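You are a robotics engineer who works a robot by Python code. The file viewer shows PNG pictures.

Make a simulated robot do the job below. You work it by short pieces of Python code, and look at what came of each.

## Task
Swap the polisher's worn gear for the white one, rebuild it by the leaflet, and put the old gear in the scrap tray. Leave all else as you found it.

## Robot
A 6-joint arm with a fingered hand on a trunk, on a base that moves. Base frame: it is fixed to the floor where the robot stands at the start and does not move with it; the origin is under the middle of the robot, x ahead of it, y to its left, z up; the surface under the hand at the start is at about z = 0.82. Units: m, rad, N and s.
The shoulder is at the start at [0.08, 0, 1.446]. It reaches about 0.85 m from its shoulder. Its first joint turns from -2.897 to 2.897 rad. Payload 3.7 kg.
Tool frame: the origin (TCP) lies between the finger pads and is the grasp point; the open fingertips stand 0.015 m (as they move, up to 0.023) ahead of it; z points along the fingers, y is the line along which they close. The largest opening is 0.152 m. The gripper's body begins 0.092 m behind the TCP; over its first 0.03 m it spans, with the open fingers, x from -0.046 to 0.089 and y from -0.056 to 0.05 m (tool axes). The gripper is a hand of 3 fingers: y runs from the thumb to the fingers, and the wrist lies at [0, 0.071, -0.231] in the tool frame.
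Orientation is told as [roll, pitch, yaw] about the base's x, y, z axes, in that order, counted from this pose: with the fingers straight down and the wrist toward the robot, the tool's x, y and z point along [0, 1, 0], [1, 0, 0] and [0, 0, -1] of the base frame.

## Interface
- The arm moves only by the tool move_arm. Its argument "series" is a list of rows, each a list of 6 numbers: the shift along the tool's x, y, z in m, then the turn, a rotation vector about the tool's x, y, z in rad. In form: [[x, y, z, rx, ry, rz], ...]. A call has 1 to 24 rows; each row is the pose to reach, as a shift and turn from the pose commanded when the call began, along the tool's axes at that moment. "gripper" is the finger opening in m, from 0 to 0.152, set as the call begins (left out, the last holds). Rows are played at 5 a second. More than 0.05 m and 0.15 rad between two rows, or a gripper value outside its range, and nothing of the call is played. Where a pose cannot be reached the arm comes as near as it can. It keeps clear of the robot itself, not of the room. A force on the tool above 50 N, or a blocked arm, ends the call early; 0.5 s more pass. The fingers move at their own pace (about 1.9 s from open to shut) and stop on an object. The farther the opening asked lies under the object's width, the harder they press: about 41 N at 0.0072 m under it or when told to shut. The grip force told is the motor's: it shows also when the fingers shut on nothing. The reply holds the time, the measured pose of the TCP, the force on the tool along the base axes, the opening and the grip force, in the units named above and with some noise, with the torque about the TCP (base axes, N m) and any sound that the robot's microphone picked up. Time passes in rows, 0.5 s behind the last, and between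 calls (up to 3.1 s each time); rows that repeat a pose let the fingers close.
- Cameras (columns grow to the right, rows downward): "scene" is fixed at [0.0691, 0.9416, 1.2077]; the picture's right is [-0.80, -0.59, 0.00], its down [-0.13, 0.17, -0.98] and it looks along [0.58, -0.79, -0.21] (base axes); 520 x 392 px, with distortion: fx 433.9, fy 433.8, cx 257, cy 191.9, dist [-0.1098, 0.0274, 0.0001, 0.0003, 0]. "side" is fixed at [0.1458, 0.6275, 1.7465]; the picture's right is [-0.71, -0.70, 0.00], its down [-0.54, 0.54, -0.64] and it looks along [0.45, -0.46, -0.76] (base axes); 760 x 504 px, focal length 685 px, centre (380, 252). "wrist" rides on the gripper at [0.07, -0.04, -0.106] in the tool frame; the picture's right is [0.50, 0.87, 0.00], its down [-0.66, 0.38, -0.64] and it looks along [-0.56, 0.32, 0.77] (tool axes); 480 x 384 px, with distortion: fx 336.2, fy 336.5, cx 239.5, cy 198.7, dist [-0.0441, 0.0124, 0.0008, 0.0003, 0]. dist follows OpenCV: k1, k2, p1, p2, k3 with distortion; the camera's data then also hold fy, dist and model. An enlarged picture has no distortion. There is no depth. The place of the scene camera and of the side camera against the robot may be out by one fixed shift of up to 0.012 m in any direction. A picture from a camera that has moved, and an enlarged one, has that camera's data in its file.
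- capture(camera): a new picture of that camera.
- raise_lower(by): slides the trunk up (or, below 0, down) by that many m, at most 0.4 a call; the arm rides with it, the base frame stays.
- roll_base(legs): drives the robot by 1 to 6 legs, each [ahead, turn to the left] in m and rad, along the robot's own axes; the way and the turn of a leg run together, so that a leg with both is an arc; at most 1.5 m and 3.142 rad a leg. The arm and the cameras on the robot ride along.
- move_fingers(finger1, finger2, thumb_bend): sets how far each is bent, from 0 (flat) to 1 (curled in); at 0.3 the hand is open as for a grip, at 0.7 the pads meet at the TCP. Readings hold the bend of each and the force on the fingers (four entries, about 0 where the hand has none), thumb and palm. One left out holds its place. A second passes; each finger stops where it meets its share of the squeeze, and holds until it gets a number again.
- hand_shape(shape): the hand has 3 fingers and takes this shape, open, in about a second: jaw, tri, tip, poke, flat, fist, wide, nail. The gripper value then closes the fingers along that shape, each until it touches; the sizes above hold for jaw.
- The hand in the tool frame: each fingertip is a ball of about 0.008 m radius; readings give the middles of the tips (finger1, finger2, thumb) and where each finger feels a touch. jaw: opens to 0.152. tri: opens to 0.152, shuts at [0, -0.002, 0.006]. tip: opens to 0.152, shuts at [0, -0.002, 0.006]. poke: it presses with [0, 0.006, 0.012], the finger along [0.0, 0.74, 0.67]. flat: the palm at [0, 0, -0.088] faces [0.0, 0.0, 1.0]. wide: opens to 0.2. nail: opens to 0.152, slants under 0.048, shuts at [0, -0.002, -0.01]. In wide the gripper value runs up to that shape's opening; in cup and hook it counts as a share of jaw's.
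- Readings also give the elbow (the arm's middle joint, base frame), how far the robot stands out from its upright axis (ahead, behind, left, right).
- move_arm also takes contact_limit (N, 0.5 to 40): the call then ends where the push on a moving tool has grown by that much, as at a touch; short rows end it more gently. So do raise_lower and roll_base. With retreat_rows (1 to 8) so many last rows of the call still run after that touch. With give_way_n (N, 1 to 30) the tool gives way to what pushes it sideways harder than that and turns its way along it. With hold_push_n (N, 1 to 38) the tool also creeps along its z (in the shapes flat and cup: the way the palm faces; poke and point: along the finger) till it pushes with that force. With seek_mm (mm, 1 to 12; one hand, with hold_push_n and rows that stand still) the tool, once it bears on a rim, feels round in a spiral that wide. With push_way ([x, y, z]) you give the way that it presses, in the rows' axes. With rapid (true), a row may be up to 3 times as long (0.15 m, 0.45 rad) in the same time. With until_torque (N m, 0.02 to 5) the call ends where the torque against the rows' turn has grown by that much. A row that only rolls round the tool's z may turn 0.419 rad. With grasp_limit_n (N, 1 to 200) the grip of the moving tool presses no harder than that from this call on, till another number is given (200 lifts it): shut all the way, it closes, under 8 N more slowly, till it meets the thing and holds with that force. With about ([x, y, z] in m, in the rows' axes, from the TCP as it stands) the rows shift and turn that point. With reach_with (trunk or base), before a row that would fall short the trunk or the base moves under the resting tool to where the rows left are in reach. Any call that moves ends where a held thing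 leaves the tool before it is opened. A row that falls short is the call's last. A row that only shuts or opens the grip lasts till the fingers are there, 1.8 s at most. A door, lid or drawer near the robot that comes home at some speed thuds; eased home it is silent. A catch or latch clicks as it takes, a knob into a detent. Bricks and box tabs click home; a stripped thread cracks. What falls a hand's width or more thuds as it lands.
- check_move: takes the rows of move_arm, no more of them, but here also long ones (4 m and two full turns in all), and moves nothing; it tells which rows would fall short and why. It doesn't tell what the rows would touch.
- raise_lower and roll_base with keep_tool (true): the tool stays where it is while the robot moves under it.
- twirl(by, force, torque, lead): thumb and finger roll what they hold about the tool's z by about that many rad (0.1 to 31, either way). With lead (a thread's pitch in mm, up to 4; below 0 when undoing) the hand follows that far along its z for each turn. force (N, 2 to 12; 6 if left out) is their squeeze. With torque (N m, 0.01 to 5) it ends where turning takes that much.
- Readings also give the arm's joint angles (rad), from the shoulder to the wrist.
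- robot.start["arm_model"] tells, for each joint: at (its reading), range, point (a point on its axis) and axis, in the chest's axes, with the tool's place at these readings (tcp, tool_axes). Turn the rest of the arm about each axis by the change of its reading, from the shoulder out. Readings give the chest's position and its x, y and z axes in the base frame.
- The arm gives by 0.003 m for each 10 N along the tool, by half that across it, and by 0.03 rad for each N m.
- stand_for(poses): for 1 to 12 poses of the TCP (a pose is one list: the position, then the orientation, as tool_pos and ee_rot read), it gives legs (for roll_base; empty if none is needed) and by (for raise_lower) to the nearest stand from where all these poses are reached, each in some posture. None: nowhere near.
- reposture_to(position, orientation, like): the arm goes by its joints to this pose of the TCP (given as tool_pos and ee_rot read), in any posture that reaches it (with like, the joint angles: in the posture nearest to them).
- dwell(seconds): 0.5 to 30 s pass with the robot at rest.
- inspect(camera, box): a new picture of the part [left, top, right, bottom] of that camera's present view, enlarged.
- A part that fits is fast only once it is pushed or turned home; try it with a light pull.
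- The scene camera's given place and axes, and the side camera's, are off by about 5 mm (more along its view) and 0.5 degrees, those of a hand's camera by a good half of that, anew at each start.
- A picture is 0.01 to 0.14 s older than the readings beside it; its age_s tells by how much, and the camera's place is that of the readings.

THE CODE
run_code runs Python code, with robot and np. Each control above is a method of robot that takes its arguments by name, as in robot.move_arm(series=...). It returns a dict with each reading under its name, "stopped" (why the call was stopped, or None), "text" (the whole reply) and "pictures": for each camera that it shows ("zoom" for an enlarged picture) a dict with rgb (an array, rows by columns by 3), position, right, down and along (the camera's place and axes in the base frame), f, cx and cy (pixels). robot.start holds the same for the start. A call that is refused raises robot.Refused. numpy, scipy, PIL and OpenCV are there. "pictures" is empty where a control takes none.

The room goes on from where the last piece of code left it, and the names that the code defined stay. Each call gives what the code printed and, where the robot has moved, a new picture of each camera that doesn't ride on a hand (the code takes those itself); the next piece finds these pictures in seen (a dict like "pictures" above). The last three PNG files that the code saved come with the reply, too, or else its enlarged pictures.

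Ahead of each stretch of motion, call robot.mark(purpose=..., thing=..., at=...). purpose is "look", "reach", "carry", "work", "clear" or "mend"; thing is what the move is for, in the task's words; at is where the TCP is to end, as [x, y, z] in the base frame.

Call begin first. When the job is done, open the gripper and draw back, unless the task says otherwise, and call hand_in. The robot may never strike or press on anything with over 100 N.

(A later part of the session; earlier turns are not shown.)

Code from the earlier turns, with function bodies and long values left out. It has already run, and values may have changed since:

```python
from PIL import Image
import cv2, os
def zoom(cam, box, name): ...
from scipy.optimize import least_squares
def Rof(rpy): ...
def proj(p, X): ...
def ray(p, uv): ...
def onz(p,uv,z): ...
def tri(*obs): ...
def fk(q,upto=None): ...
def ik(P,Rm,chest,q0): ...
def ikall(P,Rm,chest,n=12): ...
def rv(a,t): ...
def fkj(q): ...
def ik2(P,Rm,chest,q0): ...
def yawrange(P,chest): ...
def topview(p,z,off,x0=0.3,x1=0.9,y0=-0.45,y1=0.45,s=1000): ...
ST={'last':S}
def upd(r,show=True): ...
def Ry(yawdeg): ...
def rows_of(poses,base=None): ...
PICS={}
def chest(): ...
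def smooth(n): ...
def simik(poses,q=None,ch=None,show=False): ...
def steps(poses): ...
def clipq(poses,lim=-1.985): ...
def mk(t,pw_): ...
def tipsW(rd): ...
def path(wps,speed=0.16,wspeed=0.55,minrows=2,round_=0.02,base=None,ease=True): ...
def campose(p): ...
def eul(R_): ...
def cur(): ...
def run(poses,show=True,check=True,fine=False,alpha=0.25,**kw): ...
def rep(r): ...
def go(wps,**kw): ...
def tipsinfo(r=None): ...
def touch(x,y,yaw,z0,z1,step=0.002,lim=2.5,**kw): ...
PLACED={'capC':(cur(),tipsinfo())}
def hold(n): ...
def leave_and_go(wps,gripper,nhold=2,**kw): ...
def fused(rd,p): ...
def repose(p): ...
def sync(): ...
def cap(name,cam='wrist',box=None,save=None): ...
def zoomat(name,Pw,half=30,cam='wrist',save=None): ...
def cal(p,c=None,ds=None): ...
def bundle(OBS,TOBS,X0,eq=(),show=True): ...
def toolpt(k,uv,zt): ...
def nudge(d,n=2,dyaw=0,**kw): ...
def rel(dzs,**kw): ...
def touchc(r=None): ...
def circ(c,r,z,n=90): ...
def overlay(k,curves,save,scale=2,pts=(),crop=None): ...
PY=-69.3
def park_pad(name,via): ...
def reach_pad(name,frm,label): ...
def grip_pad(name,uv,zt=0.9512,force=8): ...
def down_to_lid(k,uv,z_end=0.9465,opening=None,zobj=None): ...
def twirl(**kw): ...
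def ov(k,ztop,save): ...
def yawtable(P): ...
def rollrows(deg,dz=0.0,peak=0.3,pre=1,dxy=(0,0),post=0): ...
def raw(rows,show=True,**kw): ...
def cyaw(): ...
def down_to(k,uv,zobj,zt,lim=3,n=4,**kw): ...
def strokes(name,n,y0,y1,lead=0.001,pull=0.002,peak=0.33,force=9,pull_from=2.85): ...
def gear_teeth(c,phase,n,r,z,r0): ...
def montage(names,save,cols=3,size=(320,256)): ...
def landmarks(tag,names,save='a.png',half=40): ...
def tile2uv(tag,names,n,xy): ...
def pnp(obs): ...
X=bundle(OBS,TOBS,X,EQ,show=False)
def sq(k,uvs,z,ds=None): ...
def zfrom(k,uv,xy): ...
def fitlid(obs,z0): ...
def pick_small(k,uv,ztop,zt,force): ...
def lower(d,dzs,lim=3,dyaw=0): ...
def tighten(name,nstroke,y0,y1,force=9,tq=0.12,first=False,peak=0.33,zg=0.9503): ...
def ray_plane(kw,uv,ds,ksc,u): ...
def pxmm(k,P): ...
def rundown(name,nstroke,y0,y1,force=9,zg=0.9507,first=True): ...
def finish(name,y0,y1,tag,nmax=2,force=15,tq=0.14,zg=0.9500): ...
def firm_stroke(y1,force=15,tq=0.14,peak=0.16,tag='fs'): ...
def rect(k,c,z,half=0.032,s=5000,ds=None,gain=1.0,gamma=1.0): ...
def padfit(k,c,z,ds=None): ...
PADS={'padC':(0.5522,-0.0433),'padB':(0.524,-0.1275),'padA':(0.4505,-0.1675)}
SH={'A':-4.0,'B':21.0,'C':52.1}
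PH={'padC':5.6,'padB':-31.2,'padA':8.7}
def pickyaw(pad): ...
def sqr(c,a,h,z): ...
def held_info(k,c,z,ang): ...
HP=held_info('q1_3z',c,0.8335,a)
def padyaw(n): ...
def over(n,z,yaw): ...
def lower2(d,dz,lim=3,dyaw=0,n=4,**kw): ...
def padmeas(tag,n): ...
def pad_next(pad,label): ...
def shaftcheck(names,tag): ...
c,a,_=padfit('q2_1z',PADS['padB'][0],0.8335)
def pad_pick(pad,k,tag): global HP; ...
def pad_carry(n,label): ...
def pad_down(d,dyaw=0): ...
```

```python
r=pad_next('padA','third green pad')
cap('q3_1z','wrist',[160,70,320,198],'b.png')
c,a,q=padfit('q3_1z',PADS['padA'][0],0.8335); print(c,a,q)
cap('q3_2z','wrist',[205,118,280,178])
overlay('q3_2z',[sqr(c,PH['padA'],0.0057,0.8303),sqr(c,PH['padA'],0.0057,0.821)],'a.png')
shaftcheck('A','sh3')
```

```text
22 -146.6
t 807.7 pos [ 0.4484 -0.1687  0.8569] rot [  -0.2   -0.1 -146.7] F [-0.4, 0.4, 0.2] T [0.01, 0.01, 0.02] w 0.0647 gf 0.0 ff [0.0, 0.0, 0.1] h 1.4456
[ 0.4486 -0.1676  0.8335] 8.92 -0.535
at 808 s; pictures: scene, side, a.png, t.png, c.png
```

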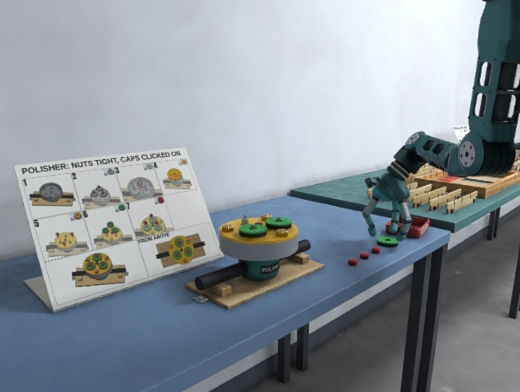

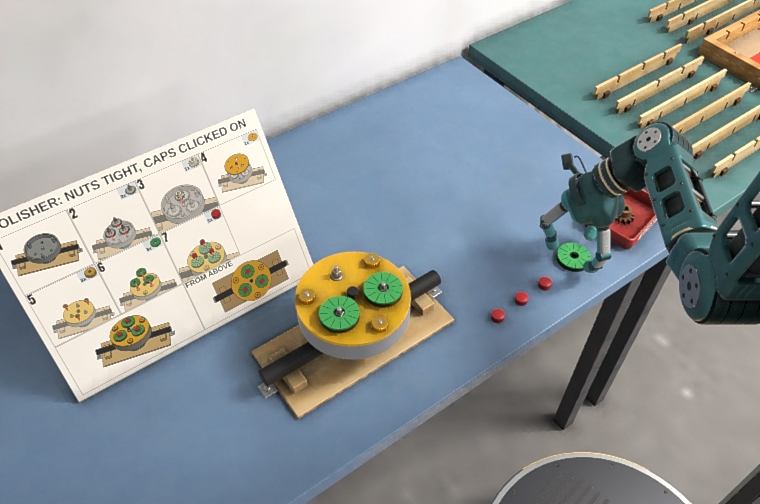

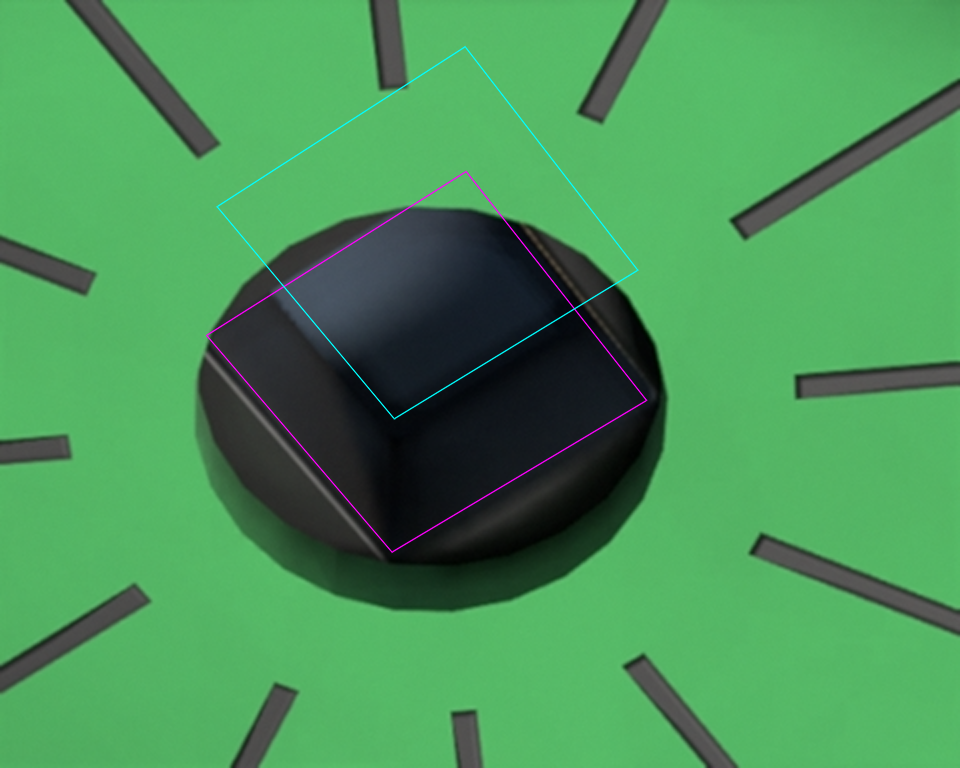

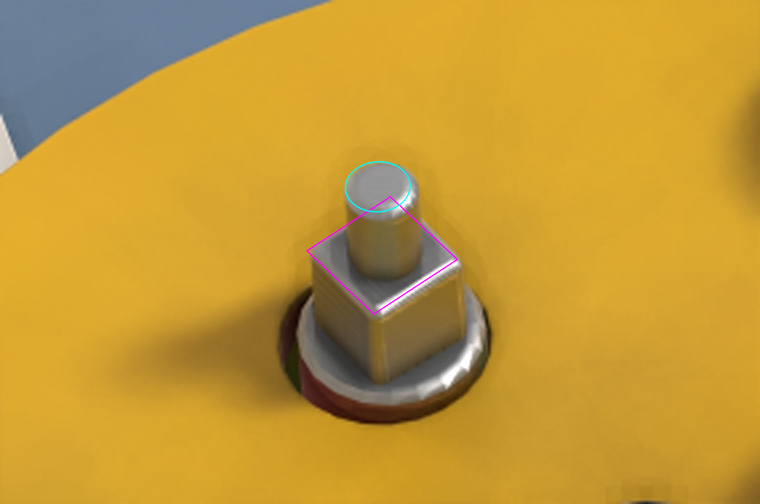

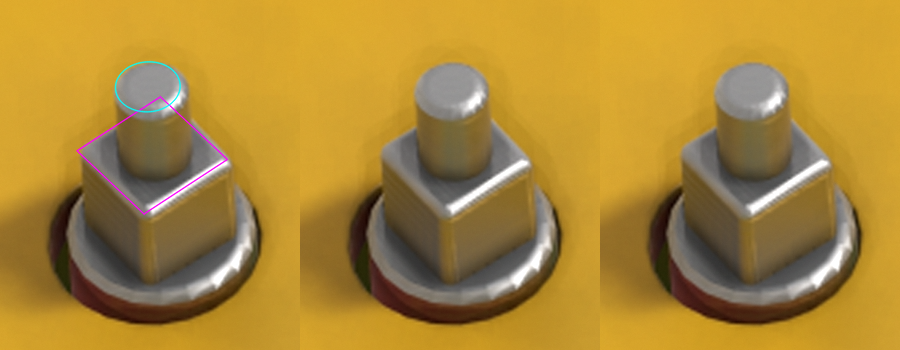

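```python
if pad_pick('padA','q3_1z','q3_3z'):
    r=pad_carry('A','third green pad onto its shaft')
    padmeas('q3_4','A')
```

```text
t 809.1 pos [ 0.4487 -0.1664  0.8364] rot [  -0.2   -0.1 -146.8] F [0.8, 0.3, -0.2] T [0.0, -0.02, 0.0] w 0.0647 gf 0.0 ff [0.0, 0.1, 0.0] h 1.4456
t 810.3 pos [ 0.4483 -0.1662  0.8364] rot [  -0.2   -0.1 -146.8] F [-0.6, 0.7, -0.1] T [-0.03, -0.04, 0.0] w 0.0552 gf 7.9 ff [5.9, 5.3, 0.0] h 1.4456
    ['mean force: [0.25, -0.14, 0.33]', 'touch: [[0.0251, 0.0135, 0.0073], [-0.0257, 0.0143, 0.0081], [0.001, -0.0291, 0.0069]]']
[ 0.448  -0.1662  0.8335] 8.87 -0.523 {'off': array([-0.0002,  0.0002,  0.0029]), 'ang': np.float64(155.54283540436901)}
-69.54283540436901 [0.6459 0.2121 0.979 ]
t 814.8 pos [0.6444 0.212  0.9814] rot [  0.1  -0.  -69.5] F [-0.7, 0.0, -0.1] T [-0.01, 0.02, 0.02] w 0.0553 gf 8.0 ff [5.6, 4.8, 0.1] h 1.4456
    ['touch: [[0.025, 0.0139, 0.0072], [-0.0249, 0.0142, 0.0085], [-0.0001, -0.0286, 0.0087]]']
readings [-1.51 -0.11] wrist [-1.07  0.3 ] (np.float64(25.95), np.float64(-0.467)) side [-2.31  0.75] (np.float64(26.15), np.float64(-0.518)) want ang 26.0
at 815 s; pictures: scene, side, b.png, a.png
```

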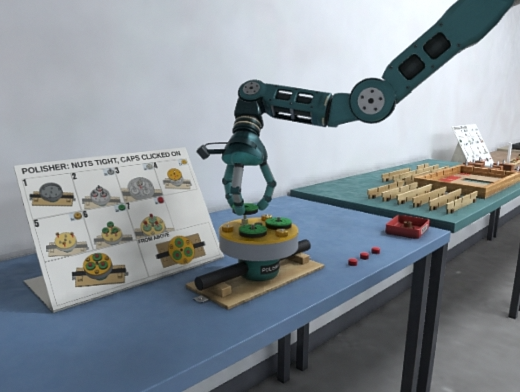

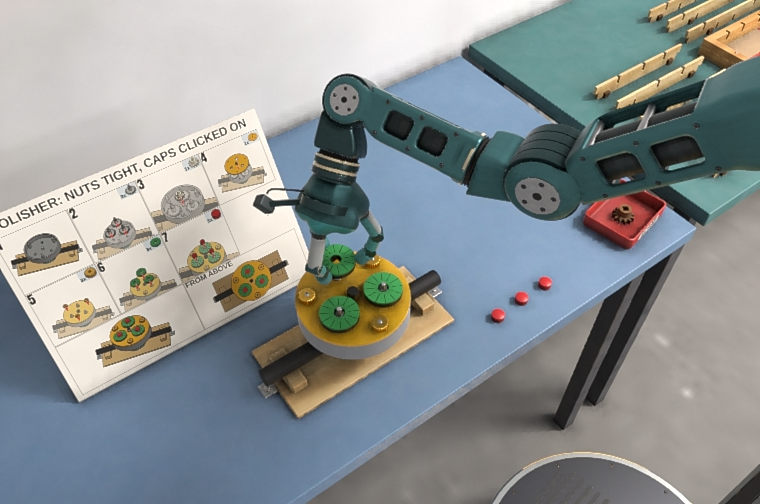

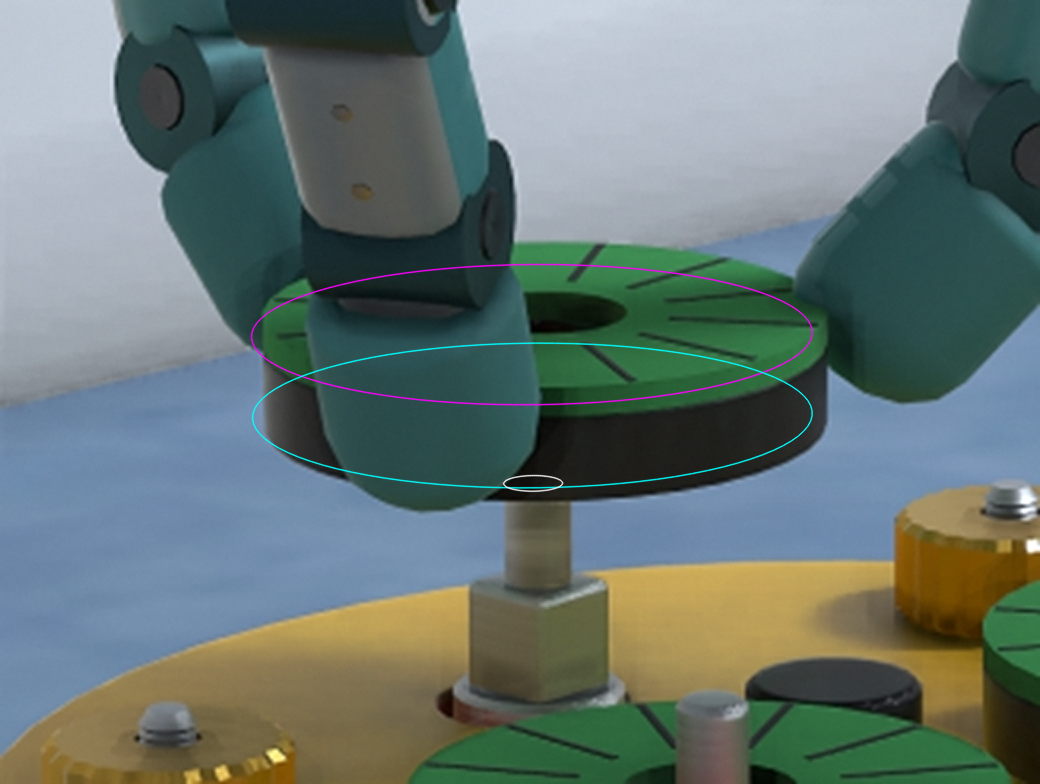

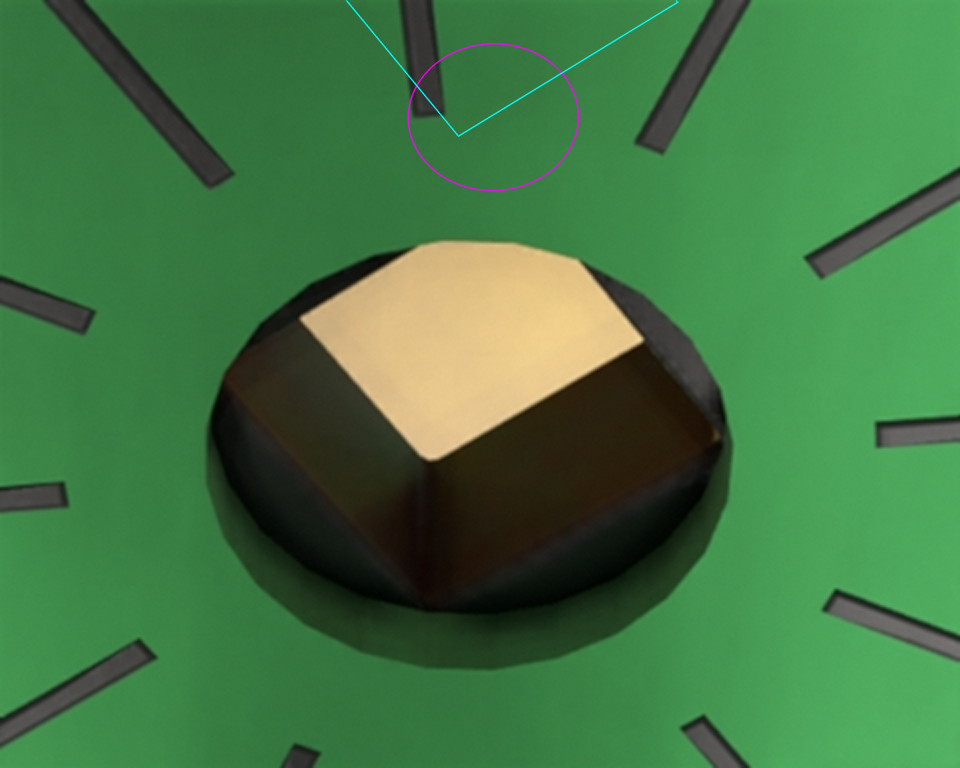

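```python
r=lower2([0.00125,-0.0003],cur()[0][2]-0.9668)
print(r['stopped'])
padmeas('q3_5','A')
```

```text
t 816.1 pos [0.6465 0.2117 0.9658] rot [  0.1   0.  -69.6] F [1.0, 0.7, -0.4] T [-0.02, -0.01, 0.0] w 0.0549 gf 7.9 ff [5.4, 4.4, 0.0] h 1.4456
    ['touch: [[0.0251, 0.0139, 0.0074], [-0.0255, 0.0142, 0.0084], [0.0001, -0.0286, 0.0075]]']
None
readings [ 0.57 -0.43] wrist [ 0.99 -0.02] (np.float64(25.83), np.float64(-0.456)) side [ 0.36 -0.44] (np.float64(26.08), np.float64(-0.511)) want ang 26.0
at 816 s; pictures: scene, side, b.png, a.png
```

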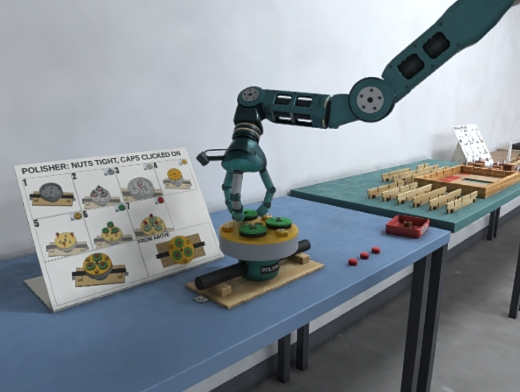

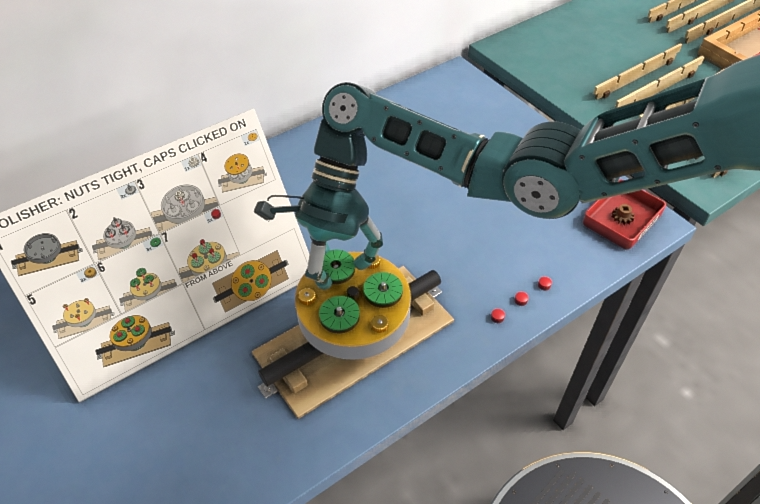

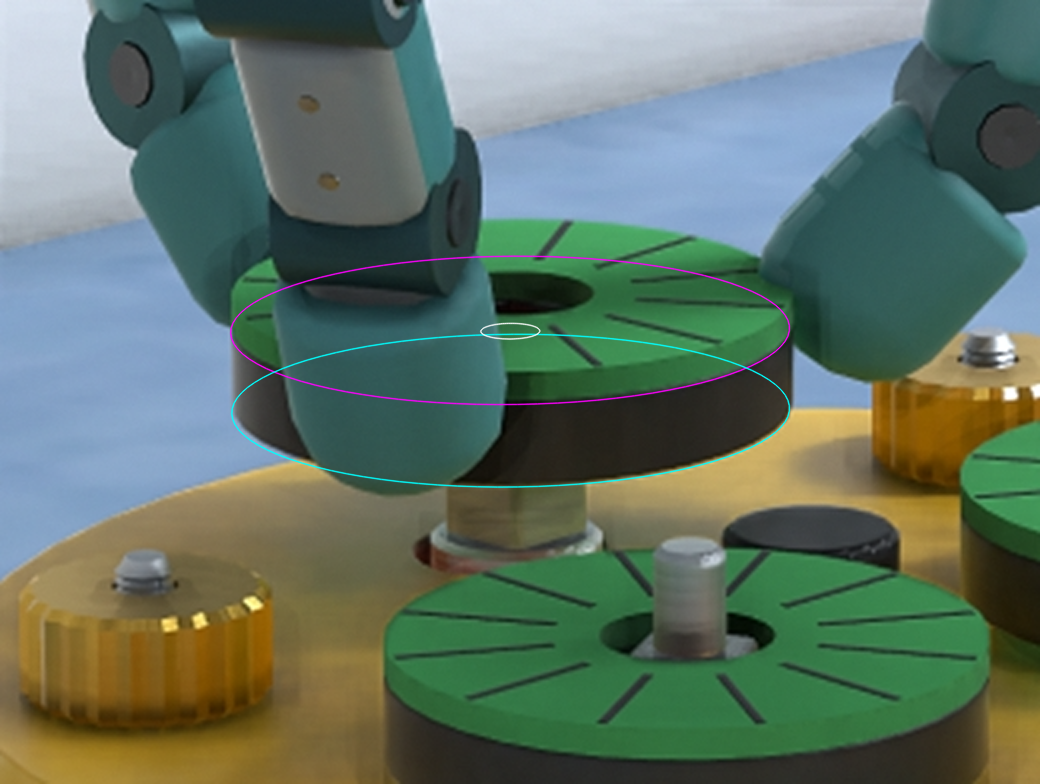

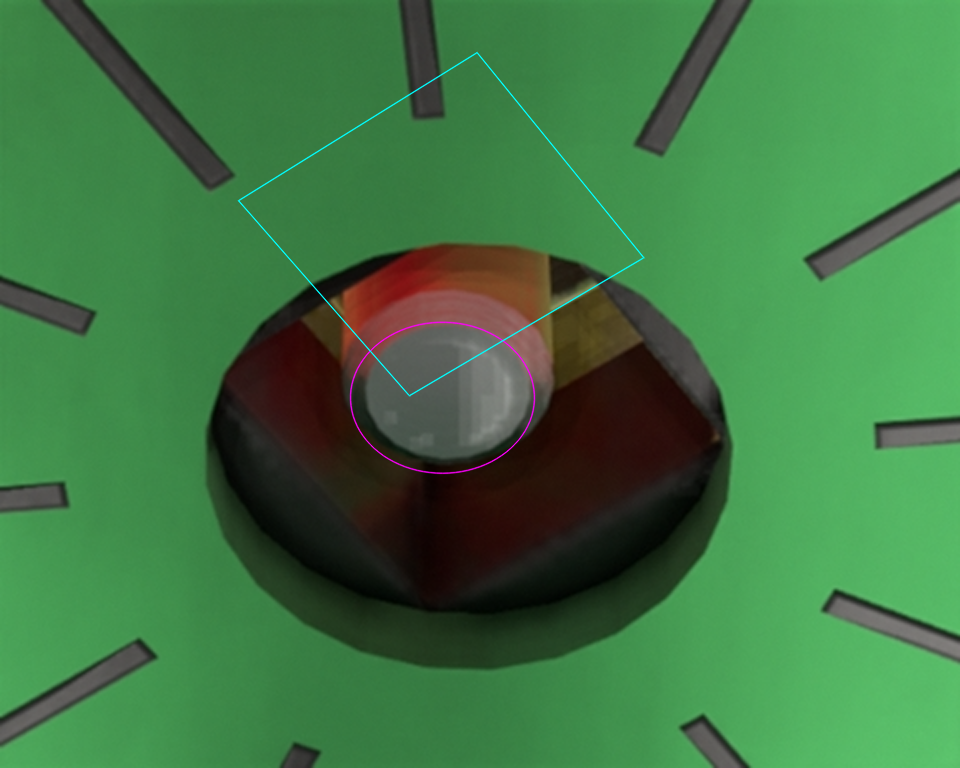

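```python
z0=cur()[0][2]; zseat=0.9497+HP['off'][2]
zs=[z0-0.0003,z0-0.0015,z0-0.0035,z0-0.0055,z0-0.008,z0-0.0105,zseat+0.001,zseat,zseat-0.001,zseat-0.002]
r=lower([-0.0007,0.0002],[z0-z for z in zs],lim=2.2)
print(zseat)
padmeas('q3_6','A')
```

```text
t 817.8 pos [0.6475 0.2108 0.9614] rot [  0.2  -0.  -69.5] F [1.9, -0.6, 2.0] T [0.0, -0.02, 0.02] w 0.0476 gf 8.4 ff [4.7, 2.9, 0.0] h 1.4456
    ['touch: [[0.0228, 0.0125, 0.0076], [-0.0255, 0.0112, 0.0139], [-0.0031, -0.0304, 0.0126]]', "stopped in row 6: the force on the tool changed by as much as was asked; the commanded pose now lies on the row's line, as far along as the tool got"]
0.9525642293734892
readings [ 1.58 -1.37] wrist [1.14 3.28] (np.float64(24.48), np.float64(-0.18)) side [ 1.53 -1.15] (np.float64(23.28), np.float64(-0.072)) want ang 26.0
at 818 s; pictures: scene, side, b.png, a.png
```

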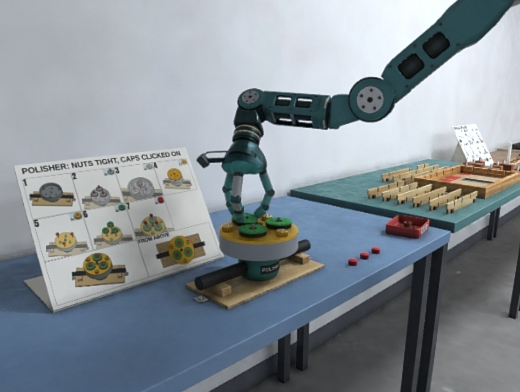

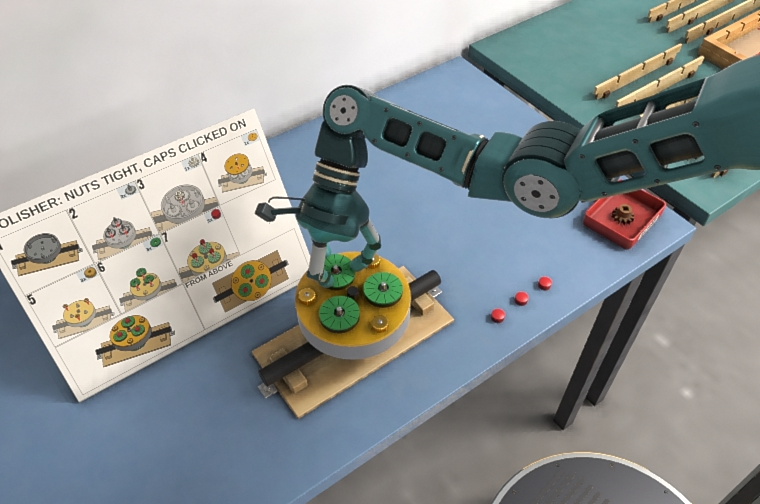

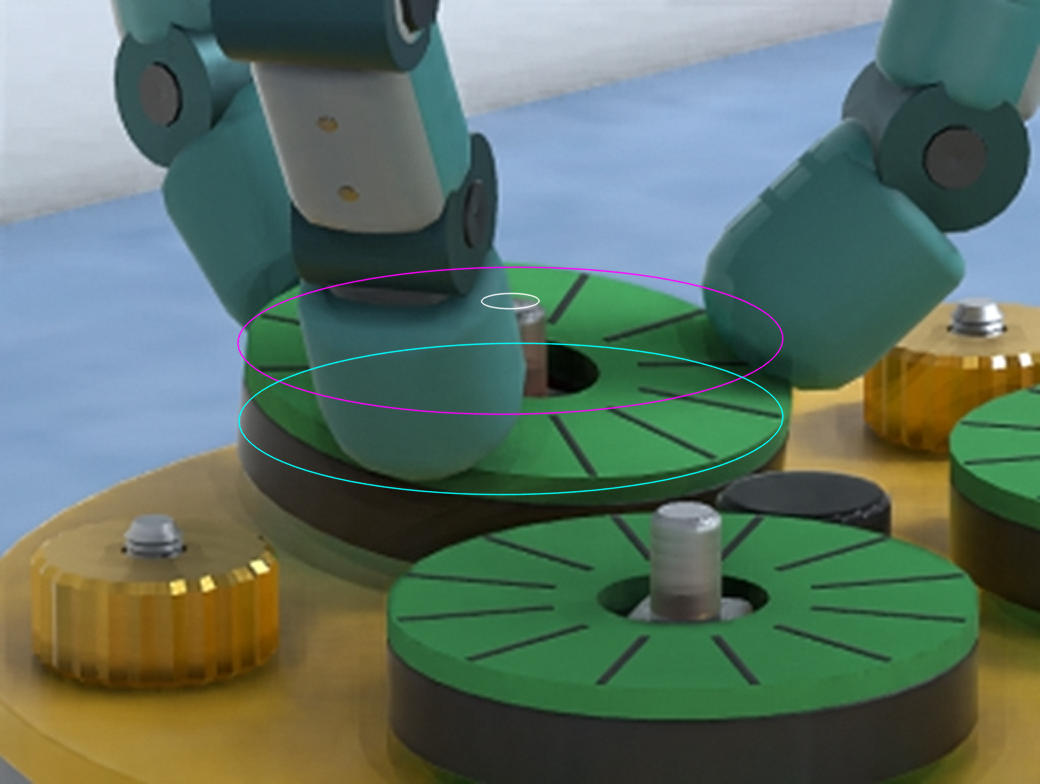

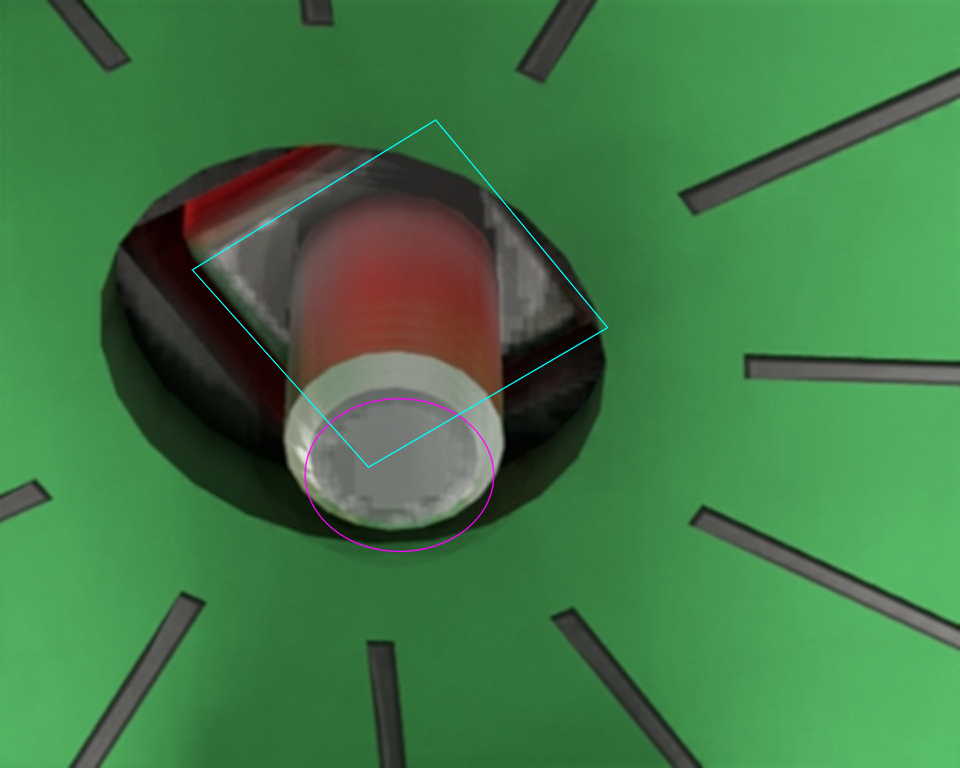

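```python
cap('q3_7','wrist',[120,60,360,252],'a.png')
zoomat('q3_7s',np.r_[X['pinA'][:2],0.948],45,'side','b.png')
zoomat('q3_7c',np.r_[X['pinA'][:2],0.948],32,'scene','c.png')
print(ST['last']['fingertips'],ST['last']['bend'] if 'bend' in ST['last'] else None, ST['cmd'][0])
```

```text
[[0.0268, 0.0152, 0.0058], [-0.0253, 0.0138, 0.005], [-0.0001, -0.0286, 0.0053]] [0.58, 0.6, 0.58] [0.6472 0.2108 0.9608]
at 818 s; pictures: a.png, b.png, c.png
```

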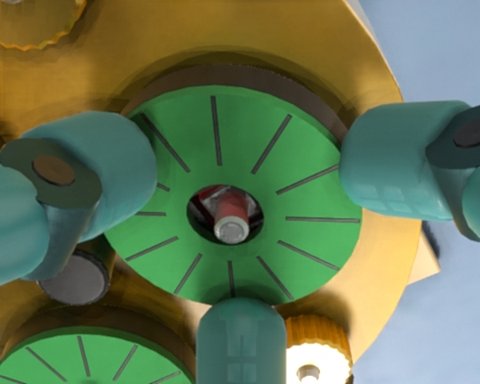

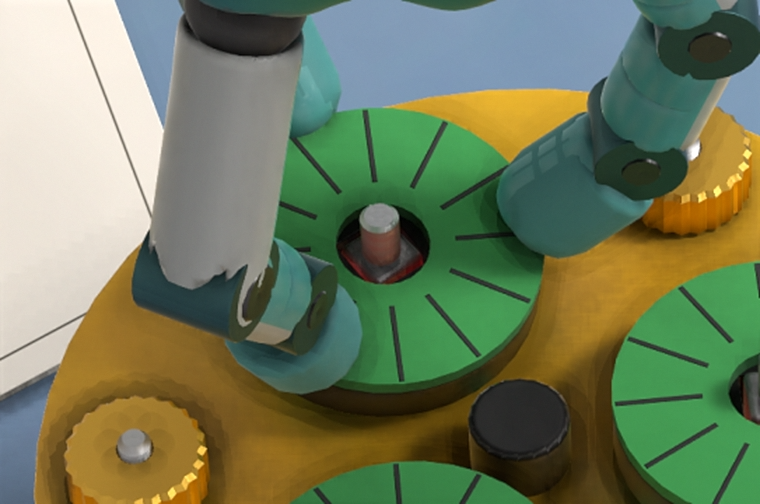

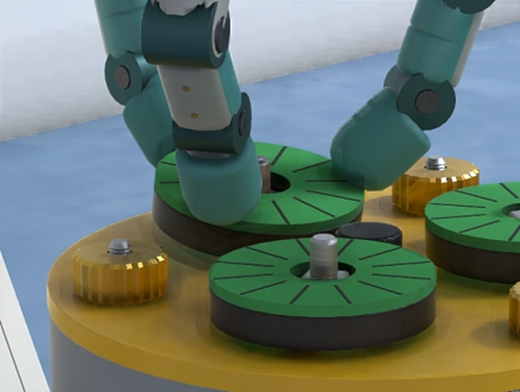

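```python
robot.mark(purpose='mend',thing='third green pad, tilted on its shaft',at=list(ST['cmd'][0]))
r=run(hold(2),gripper=0.064,check=False)
cap('q3_8','wrist',[120,60,360,252],'a.png')
pin=X['pinA']
zoomat('q3_8c',np.r_[pin[:2],0.948],28,'scene')
overlay('q3_8c',[circ(pin,0.0285,0.9497),circ(pin,0.0285,0.9372),circ(X['pinB'],0.0285,0.9497)],'b.png')
print(padfit('q3_8',pin,0.9497))
```

```text
t 819.2 pos [0.6455 0.2117 0.9602] rot [  0.1  -0.  -69.5] F [-0.2, 0.1, 0.5] T [-0.01, 0.02, -0.02] w 0.0646 gf 0.1 ff [0.0, 0.0, 0.0] h 1.4456
    ['mean force: [0.75, -0.44, 1.03]']
(array([0.6463, 0.2129, 0.9497]), np.float64(24.68), np.float64(-0.425))
at 819 s; pictures: scene, side, a.png, b.png
```

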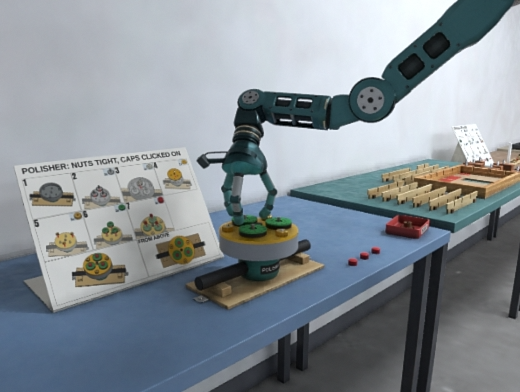

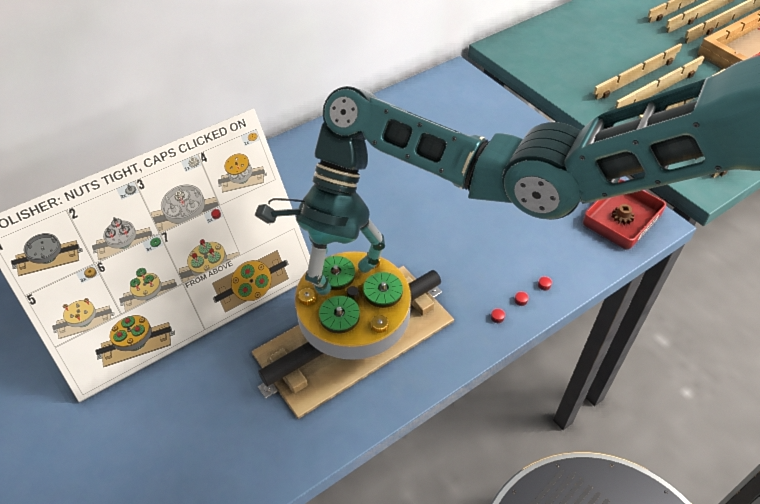

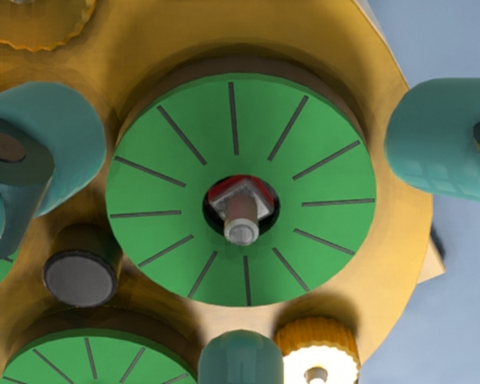

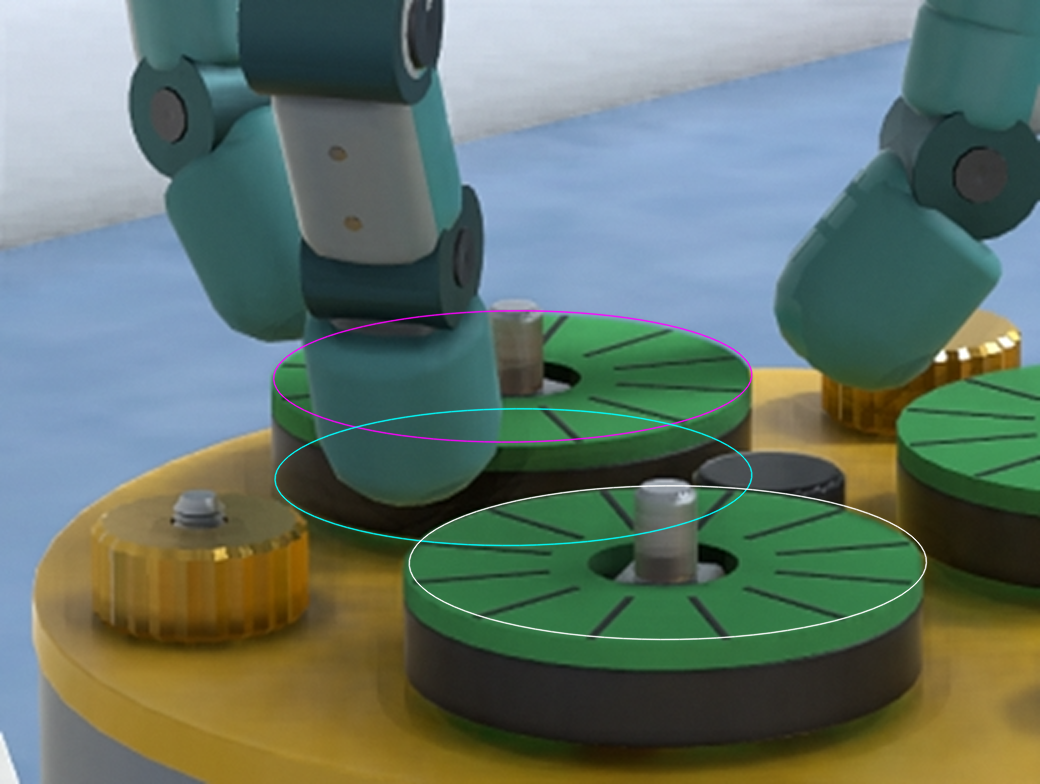

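```python
print({k:v for k,v in PLACED.items() if 'cap' in k})
CY=-114
CAPS={'C':np.array([0.4647,0.0258]),'B':np.array([0.459,-0.030]),'A':np.array([0.4505,-0.085])}
def feas(P,yaw):
    return robot.check_move(series=rows_of([(np.array(P),Ry(yaw))],ST['cmd']))['text']
for n in 'CBA':
    print(n,feas(np.r_[CAPS[n],0.836],CY)[:200]); print(n,feas(np.r_[X['pin'+n][:2],0.963],CY)[:200])
# side-camera positions of the caps
def capfit_side(c,tag,z=0.8325):
    p=zoomat(tag,np.r_[c,z],22,'side'); return p
ims=[capfit_side(CAPS[n],'cs'+n)['rgb'] for n in 'CBA']
ims=[]
for n in 'CBA':
    overlay('cs'+n,[circ(CAPS[n],0.011,0.8325),circ(CAPS[n],0.011,0.821)],'t.png',scale=1); ims.append(np.array(Image.open('t.png'))[:,160:600])
Image.fromarray(np.hstack(ims)).save('a.png')
```

```text
{'capC': ((array([0.4655, 0.0255, 0.8347]), array([[ 0.7738, -0.6334, -0.0019],
       [-0.6334, -0.7738,  0.0012],
       [-0.0022,  0.0003, -1.    ]])), (array([-0.0008,  0.0003]), np.float64(0.0149), array([0.0055, 0.0051, 0.0049]), array([0.4647, 0.0258, 0.8295]))), 'capB': ((array([ 0.4596, -0.0301,  0.8355]), array([[ 0.7785, -0.6277,  0.0019],
       [-0.6277, -0.7785, -0.0003],
       [ 0.0017, -0.0009, -1.    ]])), (array([-0.002 ,  0.0012]), np.float64(0.016), array([0.0055, 0.0061, 0.0045]), array([ 0.4573, -0.0298,  0.8301]))), 'capA': ((array([ 0.4515, -0.0851,  0.8365]), array([[ 0.7796, -0.6263, -0.0017],
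       [-0.6263, -0.7796,  0.001 ],
       [-0.0019,  0.0003, -1.    ]])), (array([-0.002 ,  0.0004]), np.float64(0.0155), array([0.0052, 0.0063, 0.0056]), array([ 0.4497, -0.0841,  0.8308])))}
C every row is in reach
fingertips at the last pose, as now bent (base frame): [[0.487, -0.006, 0.829], [0.423, 0.023, 0.829], [0.48, 0.063, 0.829]]
C every row is in reach
fingertips at the last pose, as now bent (base frame): [[0.597, 0.153, 0.956], [0.533, 0.181, 0.957], [0.589, 0.222, 0.957]]
B every row is in reach
fingertips at the last pose, as now bent (base frame): [[0.482, -0.062, 0.829], [0.418, -0.033, 0.829], [0.474, 0.008, 0.829]]
B every row is in reach
fingertips at the last pose, as now bent (base frame): [[0.609, 0.229, 0.957], [0.545, 0.257, 0.957], [0.602, 0.298, 0.957]]
A every row is in reach
fingertips at the last pose, as now bent (base frame): [[0.473, -0.116, 0.829], [0.409, -0.088, 0.829], [0.466, -0.047, 0.829]]
A every row is in reach
fingertips at the last pose, as now bent (base frame): [[0.669, 0.18, 0.956], [0.605, 0.208, 0.957], [0.662, 0.249, 0.957]]
at 819 s; pictures: scene, side, t.png, a.png
```

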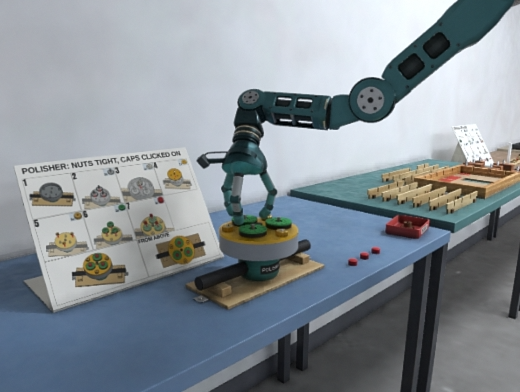

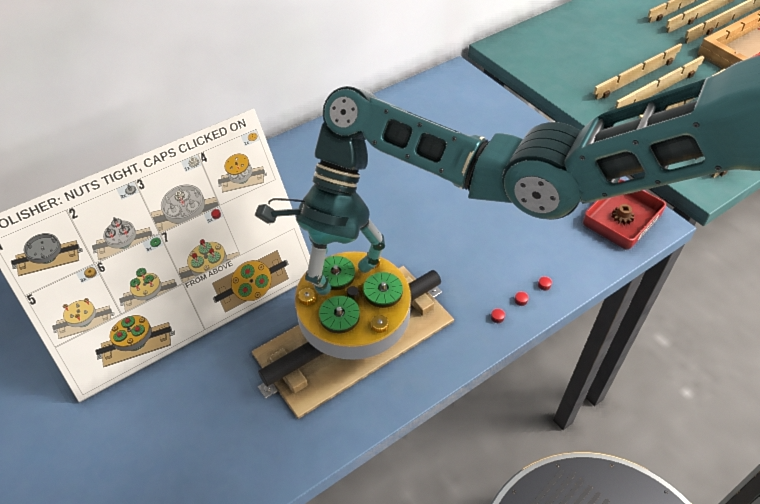

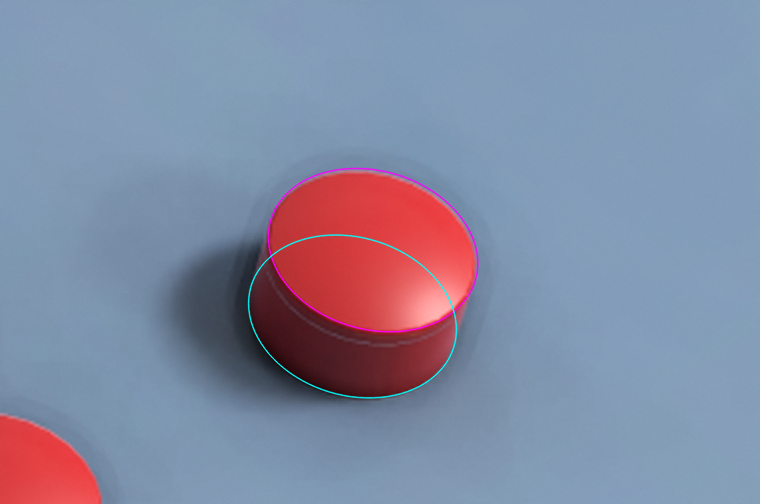

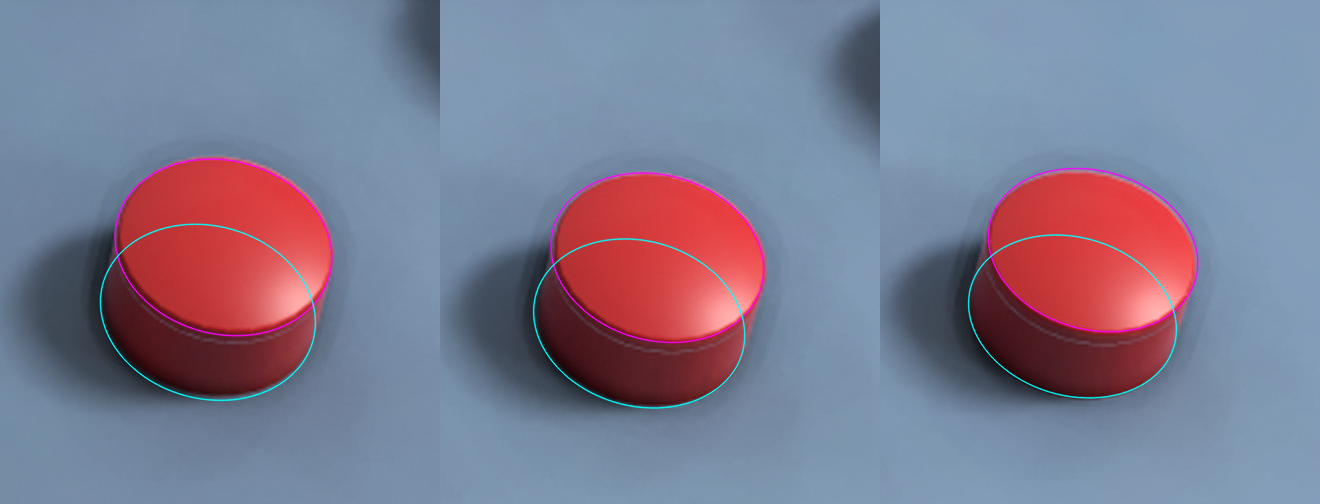

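```python
CAPS['C']=np.array([0.4649,0.0255])
Pc,_=ST['cmd']; y0=cyaw(); c=CAPS['C']
robot.mark(purpose='reach',thing='first red cap',at=list(np.r_[c,0.836]))
r=go([(np.r_[Pc[:2],0.99],y0),((0.515,0.085,0.985),-106),(np.r_[c,0.90],CY),(np.r_[c,0.856],CY)],round_=[0.014,0.045,0.03],speed=0.16)
cap('r1_1z','wrist',[180,90,300,186])
overlay('r1_1z',[circ(c,0.011,0.8325),circ(c,0.011,0.821)],'a.png')
```

```text
t 822.6 pos [0.4639 0.0271 0.8554] rot [  -0.1    0.  -114.1] F [0.1, 0.0, 0.0] T [0.01, 0.0, -0.01] w 0.0649 gf 0.0 ff [0.0, 0.1, 0.0] h 1.4456
at 823 s; pictures: scene, side, a.png
```

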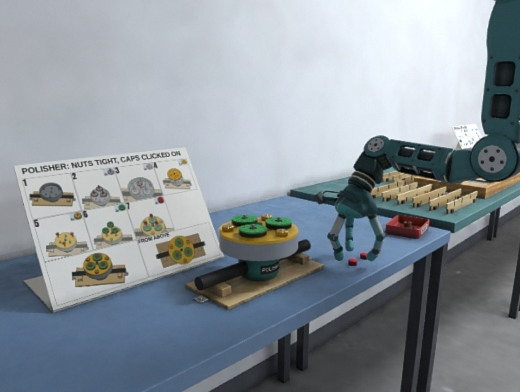

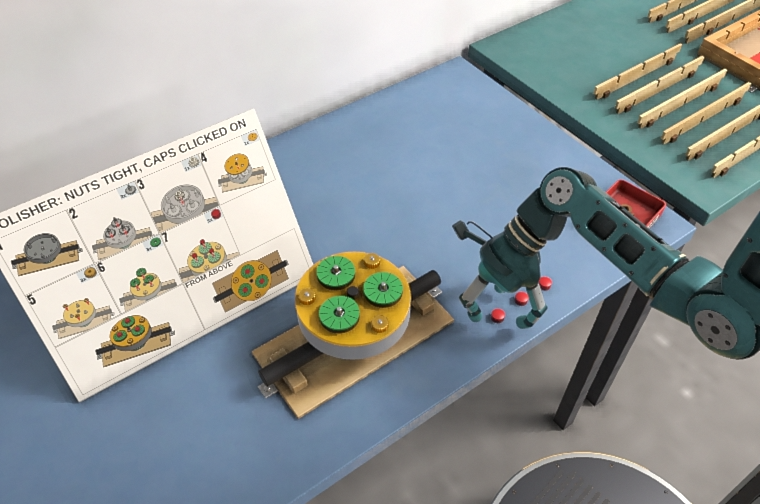

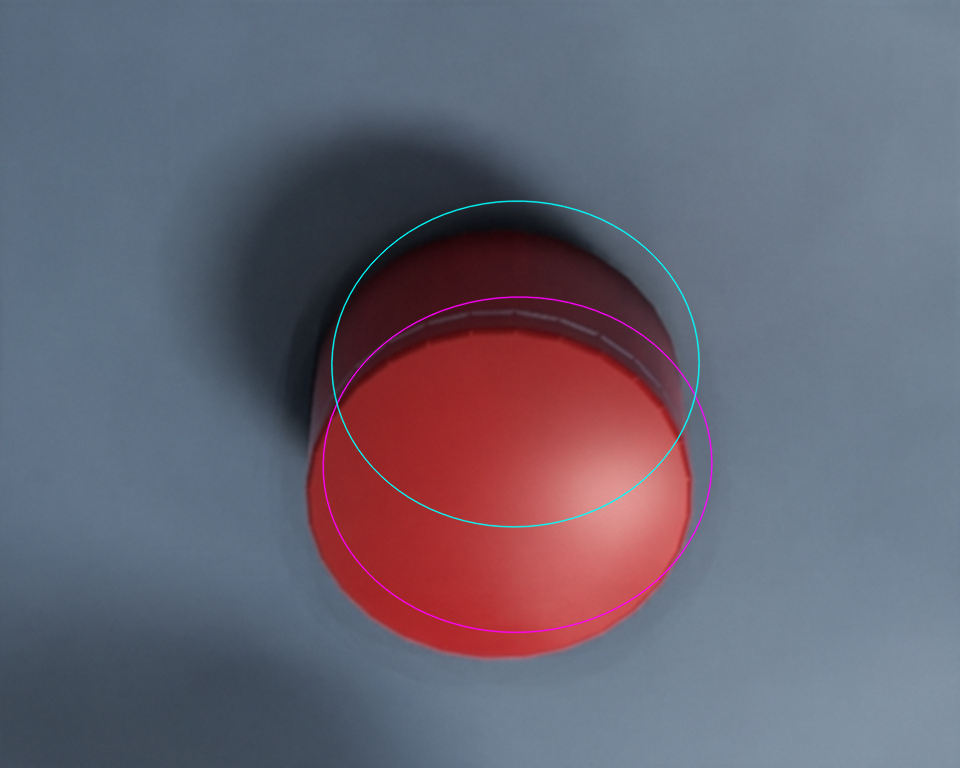

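```python
def redmask(k):
    rgb=cv2.GaussianBlur(PICS[k]['rgb'].astype(np.float32),(0,0),0.8)
    return (rgb[...,0]>1.6*rgb[...,1])&(rgb[...,0]>1.5*rgb[...,2])&(rgb[...,0]>25)
def capfit(k,c,z,ds=None,r=0.0109,h=0.0115):
    """fits the rim of the top face that is far from the camera"""
    p=cal(PICS[k],ds=ds); m=redmask(k).astype(np.uint8)
    n,lab,stats,cen=cv2.connectedComponentsWithStats(m); u=proj(p,np.r_[c[:2],z])
    i=1+np.argmin([np.linalg.norm(cen[j]-u)+(1e3 if stats[j,4]<1500 else 0) for j in range(1,n)])
    cs,_=cv2.findContours((lab==i).astype(np.uint8),cv2.RETR_EXTERNAL,cv2.CHAIN_APPROX_NONE); uv=max(cs,key=len)[:,0,:].astype(float)
    Pw=np.array([onz(p,q,z) for q in uv])[:,:2]; far=np.array(c[:2])-p['position'][:2]; far/=np.linalg.norm(far)
    x=np.array(c[:2],float)
    for it in range(3):
        sel=((Pw-x)@far)>0.001
        x=least_squares(lambda x:(np.linalg.norm(Pw[sel]-x,axis=1)-r)*1000,x,x_scale=0.001,loss='cauchy',f_scale=0.15).x
    res=np.linalg.norm(Pw[sel]-x,axis=1)-r
    return x,round(float(np.mean(abs(res)<0.0002)),2)
print(capfit('csC',CAPS['C'],0.8325),capfit('csB',CAPS['B'],0.8325),capfit('csA',CAPS['A'],0.8325))
def cap_pick(n,k,tag,zt=0.8362):
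    global HC
    c,q=capfit(k,CAPS[n],0.8325); Pa,Ra=cur(); print('cap',c,q,'d',c-Pa[:2]); assert q>0.6 and np.linalg.norm(c-Pa[:2])<0.005
    dz=Pa[2]-zt; Rn=Ry(CY)
    r=run([(np.r_[c,Pa[2]-dz*s],Rn) for s in (0.15,0.45,0.75,0.93,1.0)],fine=True,contact_limit=3,gripper=0.032)
    if r['stopped']: return False
    r=run(hold(3),gripper=0.008,grasp_limit_n=25,check=False)
    cap(tag,'wrist',[180,120,300,216],'a.png')
    c2,q=capfit(tag,c,0.8325); Pa,Ra=cur(); HC=Ra.T@(np.r_[c2,0.8325]-Pa); print(c2,q,'HC',HC,tipsinfo())
    return 0.017<r['grip_width']<0.024 and r['gripper_force']>15
ok=cap_pick('C','r1_1z','r1_2z'); print(ok)
```

```text
(array([0.4647, 0.0255]), 1.0) (array([ 0.4587, -0.0302]), 1.0) (array([ 0.4503, -0.0846]), 1.0)
cap [0.4629 0.0263] 1.0 d [-0.001  -0.0008]
t 824.2 pos [0.4626 0.0251 0.8357] rot [  -0.1    0.  -114.1] F [-0.2, -0.1, 0.3] T [0.01, -0.02, -0.01] w 0.0318 gf 0.2 ff [0.0, 0.1, 0.0] h 1.4456
t 825.3 pos [0.4627 0.0252 0.8362] rot [  -0.1    0.  -114.1] F [-0.6, -0.6, -0.4] T [0.03, 0.01, -0.02] w 0.0185 gf 25.3 ff [22.4, 21.4, 0.0] h 1.4456
    ['mean force: [0.14, 0.21, 0.19]', 'touch: [[0.0096, 0.0053, 0.0037], [-0.01, 0.0067, 0.0041], [0.0002, -0.009, 0.0046]]']
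[0.4586 0.0235] 0.34 HC [-0.003   0.0032  0.0037] (array([-0.0007,  0.0019]), np.float64(0.0159), array([0.0048, 0.0056, 0.0051]), array([0.4613, 0.0237, 0.831 ]))
True
at 825 s; pictures: scene, side, a.png
```

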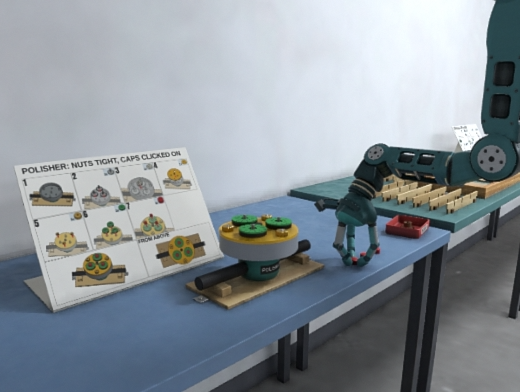

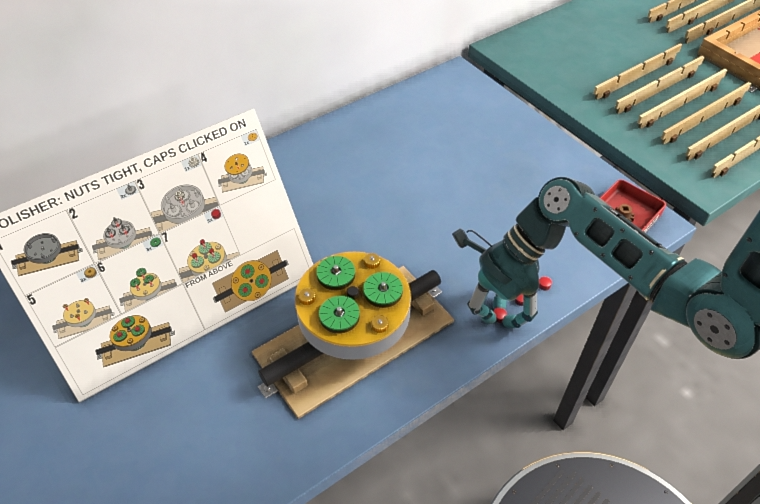

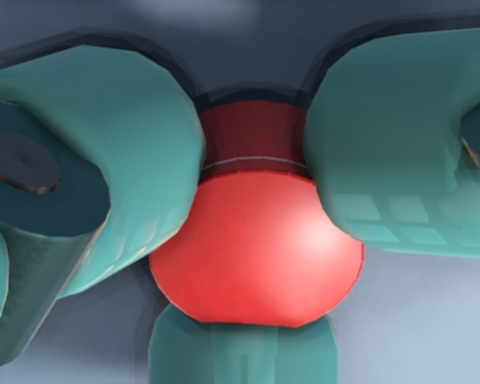

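```python
Pa,Ra=cur()
ts=tipsinfo()[3]
zoomat('r1_2s',np.r_[ts[:2],0.83],22,'side')
zoomat('r1_2c',np.r_[ts[:2],0.83],16,'scene')
c=np.array([0.4612,0.0235])
overlay('r1_2z',[circ(c,0.011,0.8325),circ(c,0.011,0.821)],'a.png')
overlay('r1_2s',[circ(c,0.011,0.8325),circ(c,0.011,0.821)],'b.png',scale=1)
overlay('r1_2c',[circ(c,0.011,0.8325),circ(c,0.011,0.821)],'c.png',scale=2)
```

```text
at 825 s; pictures: a.png, b.png, c.png
```

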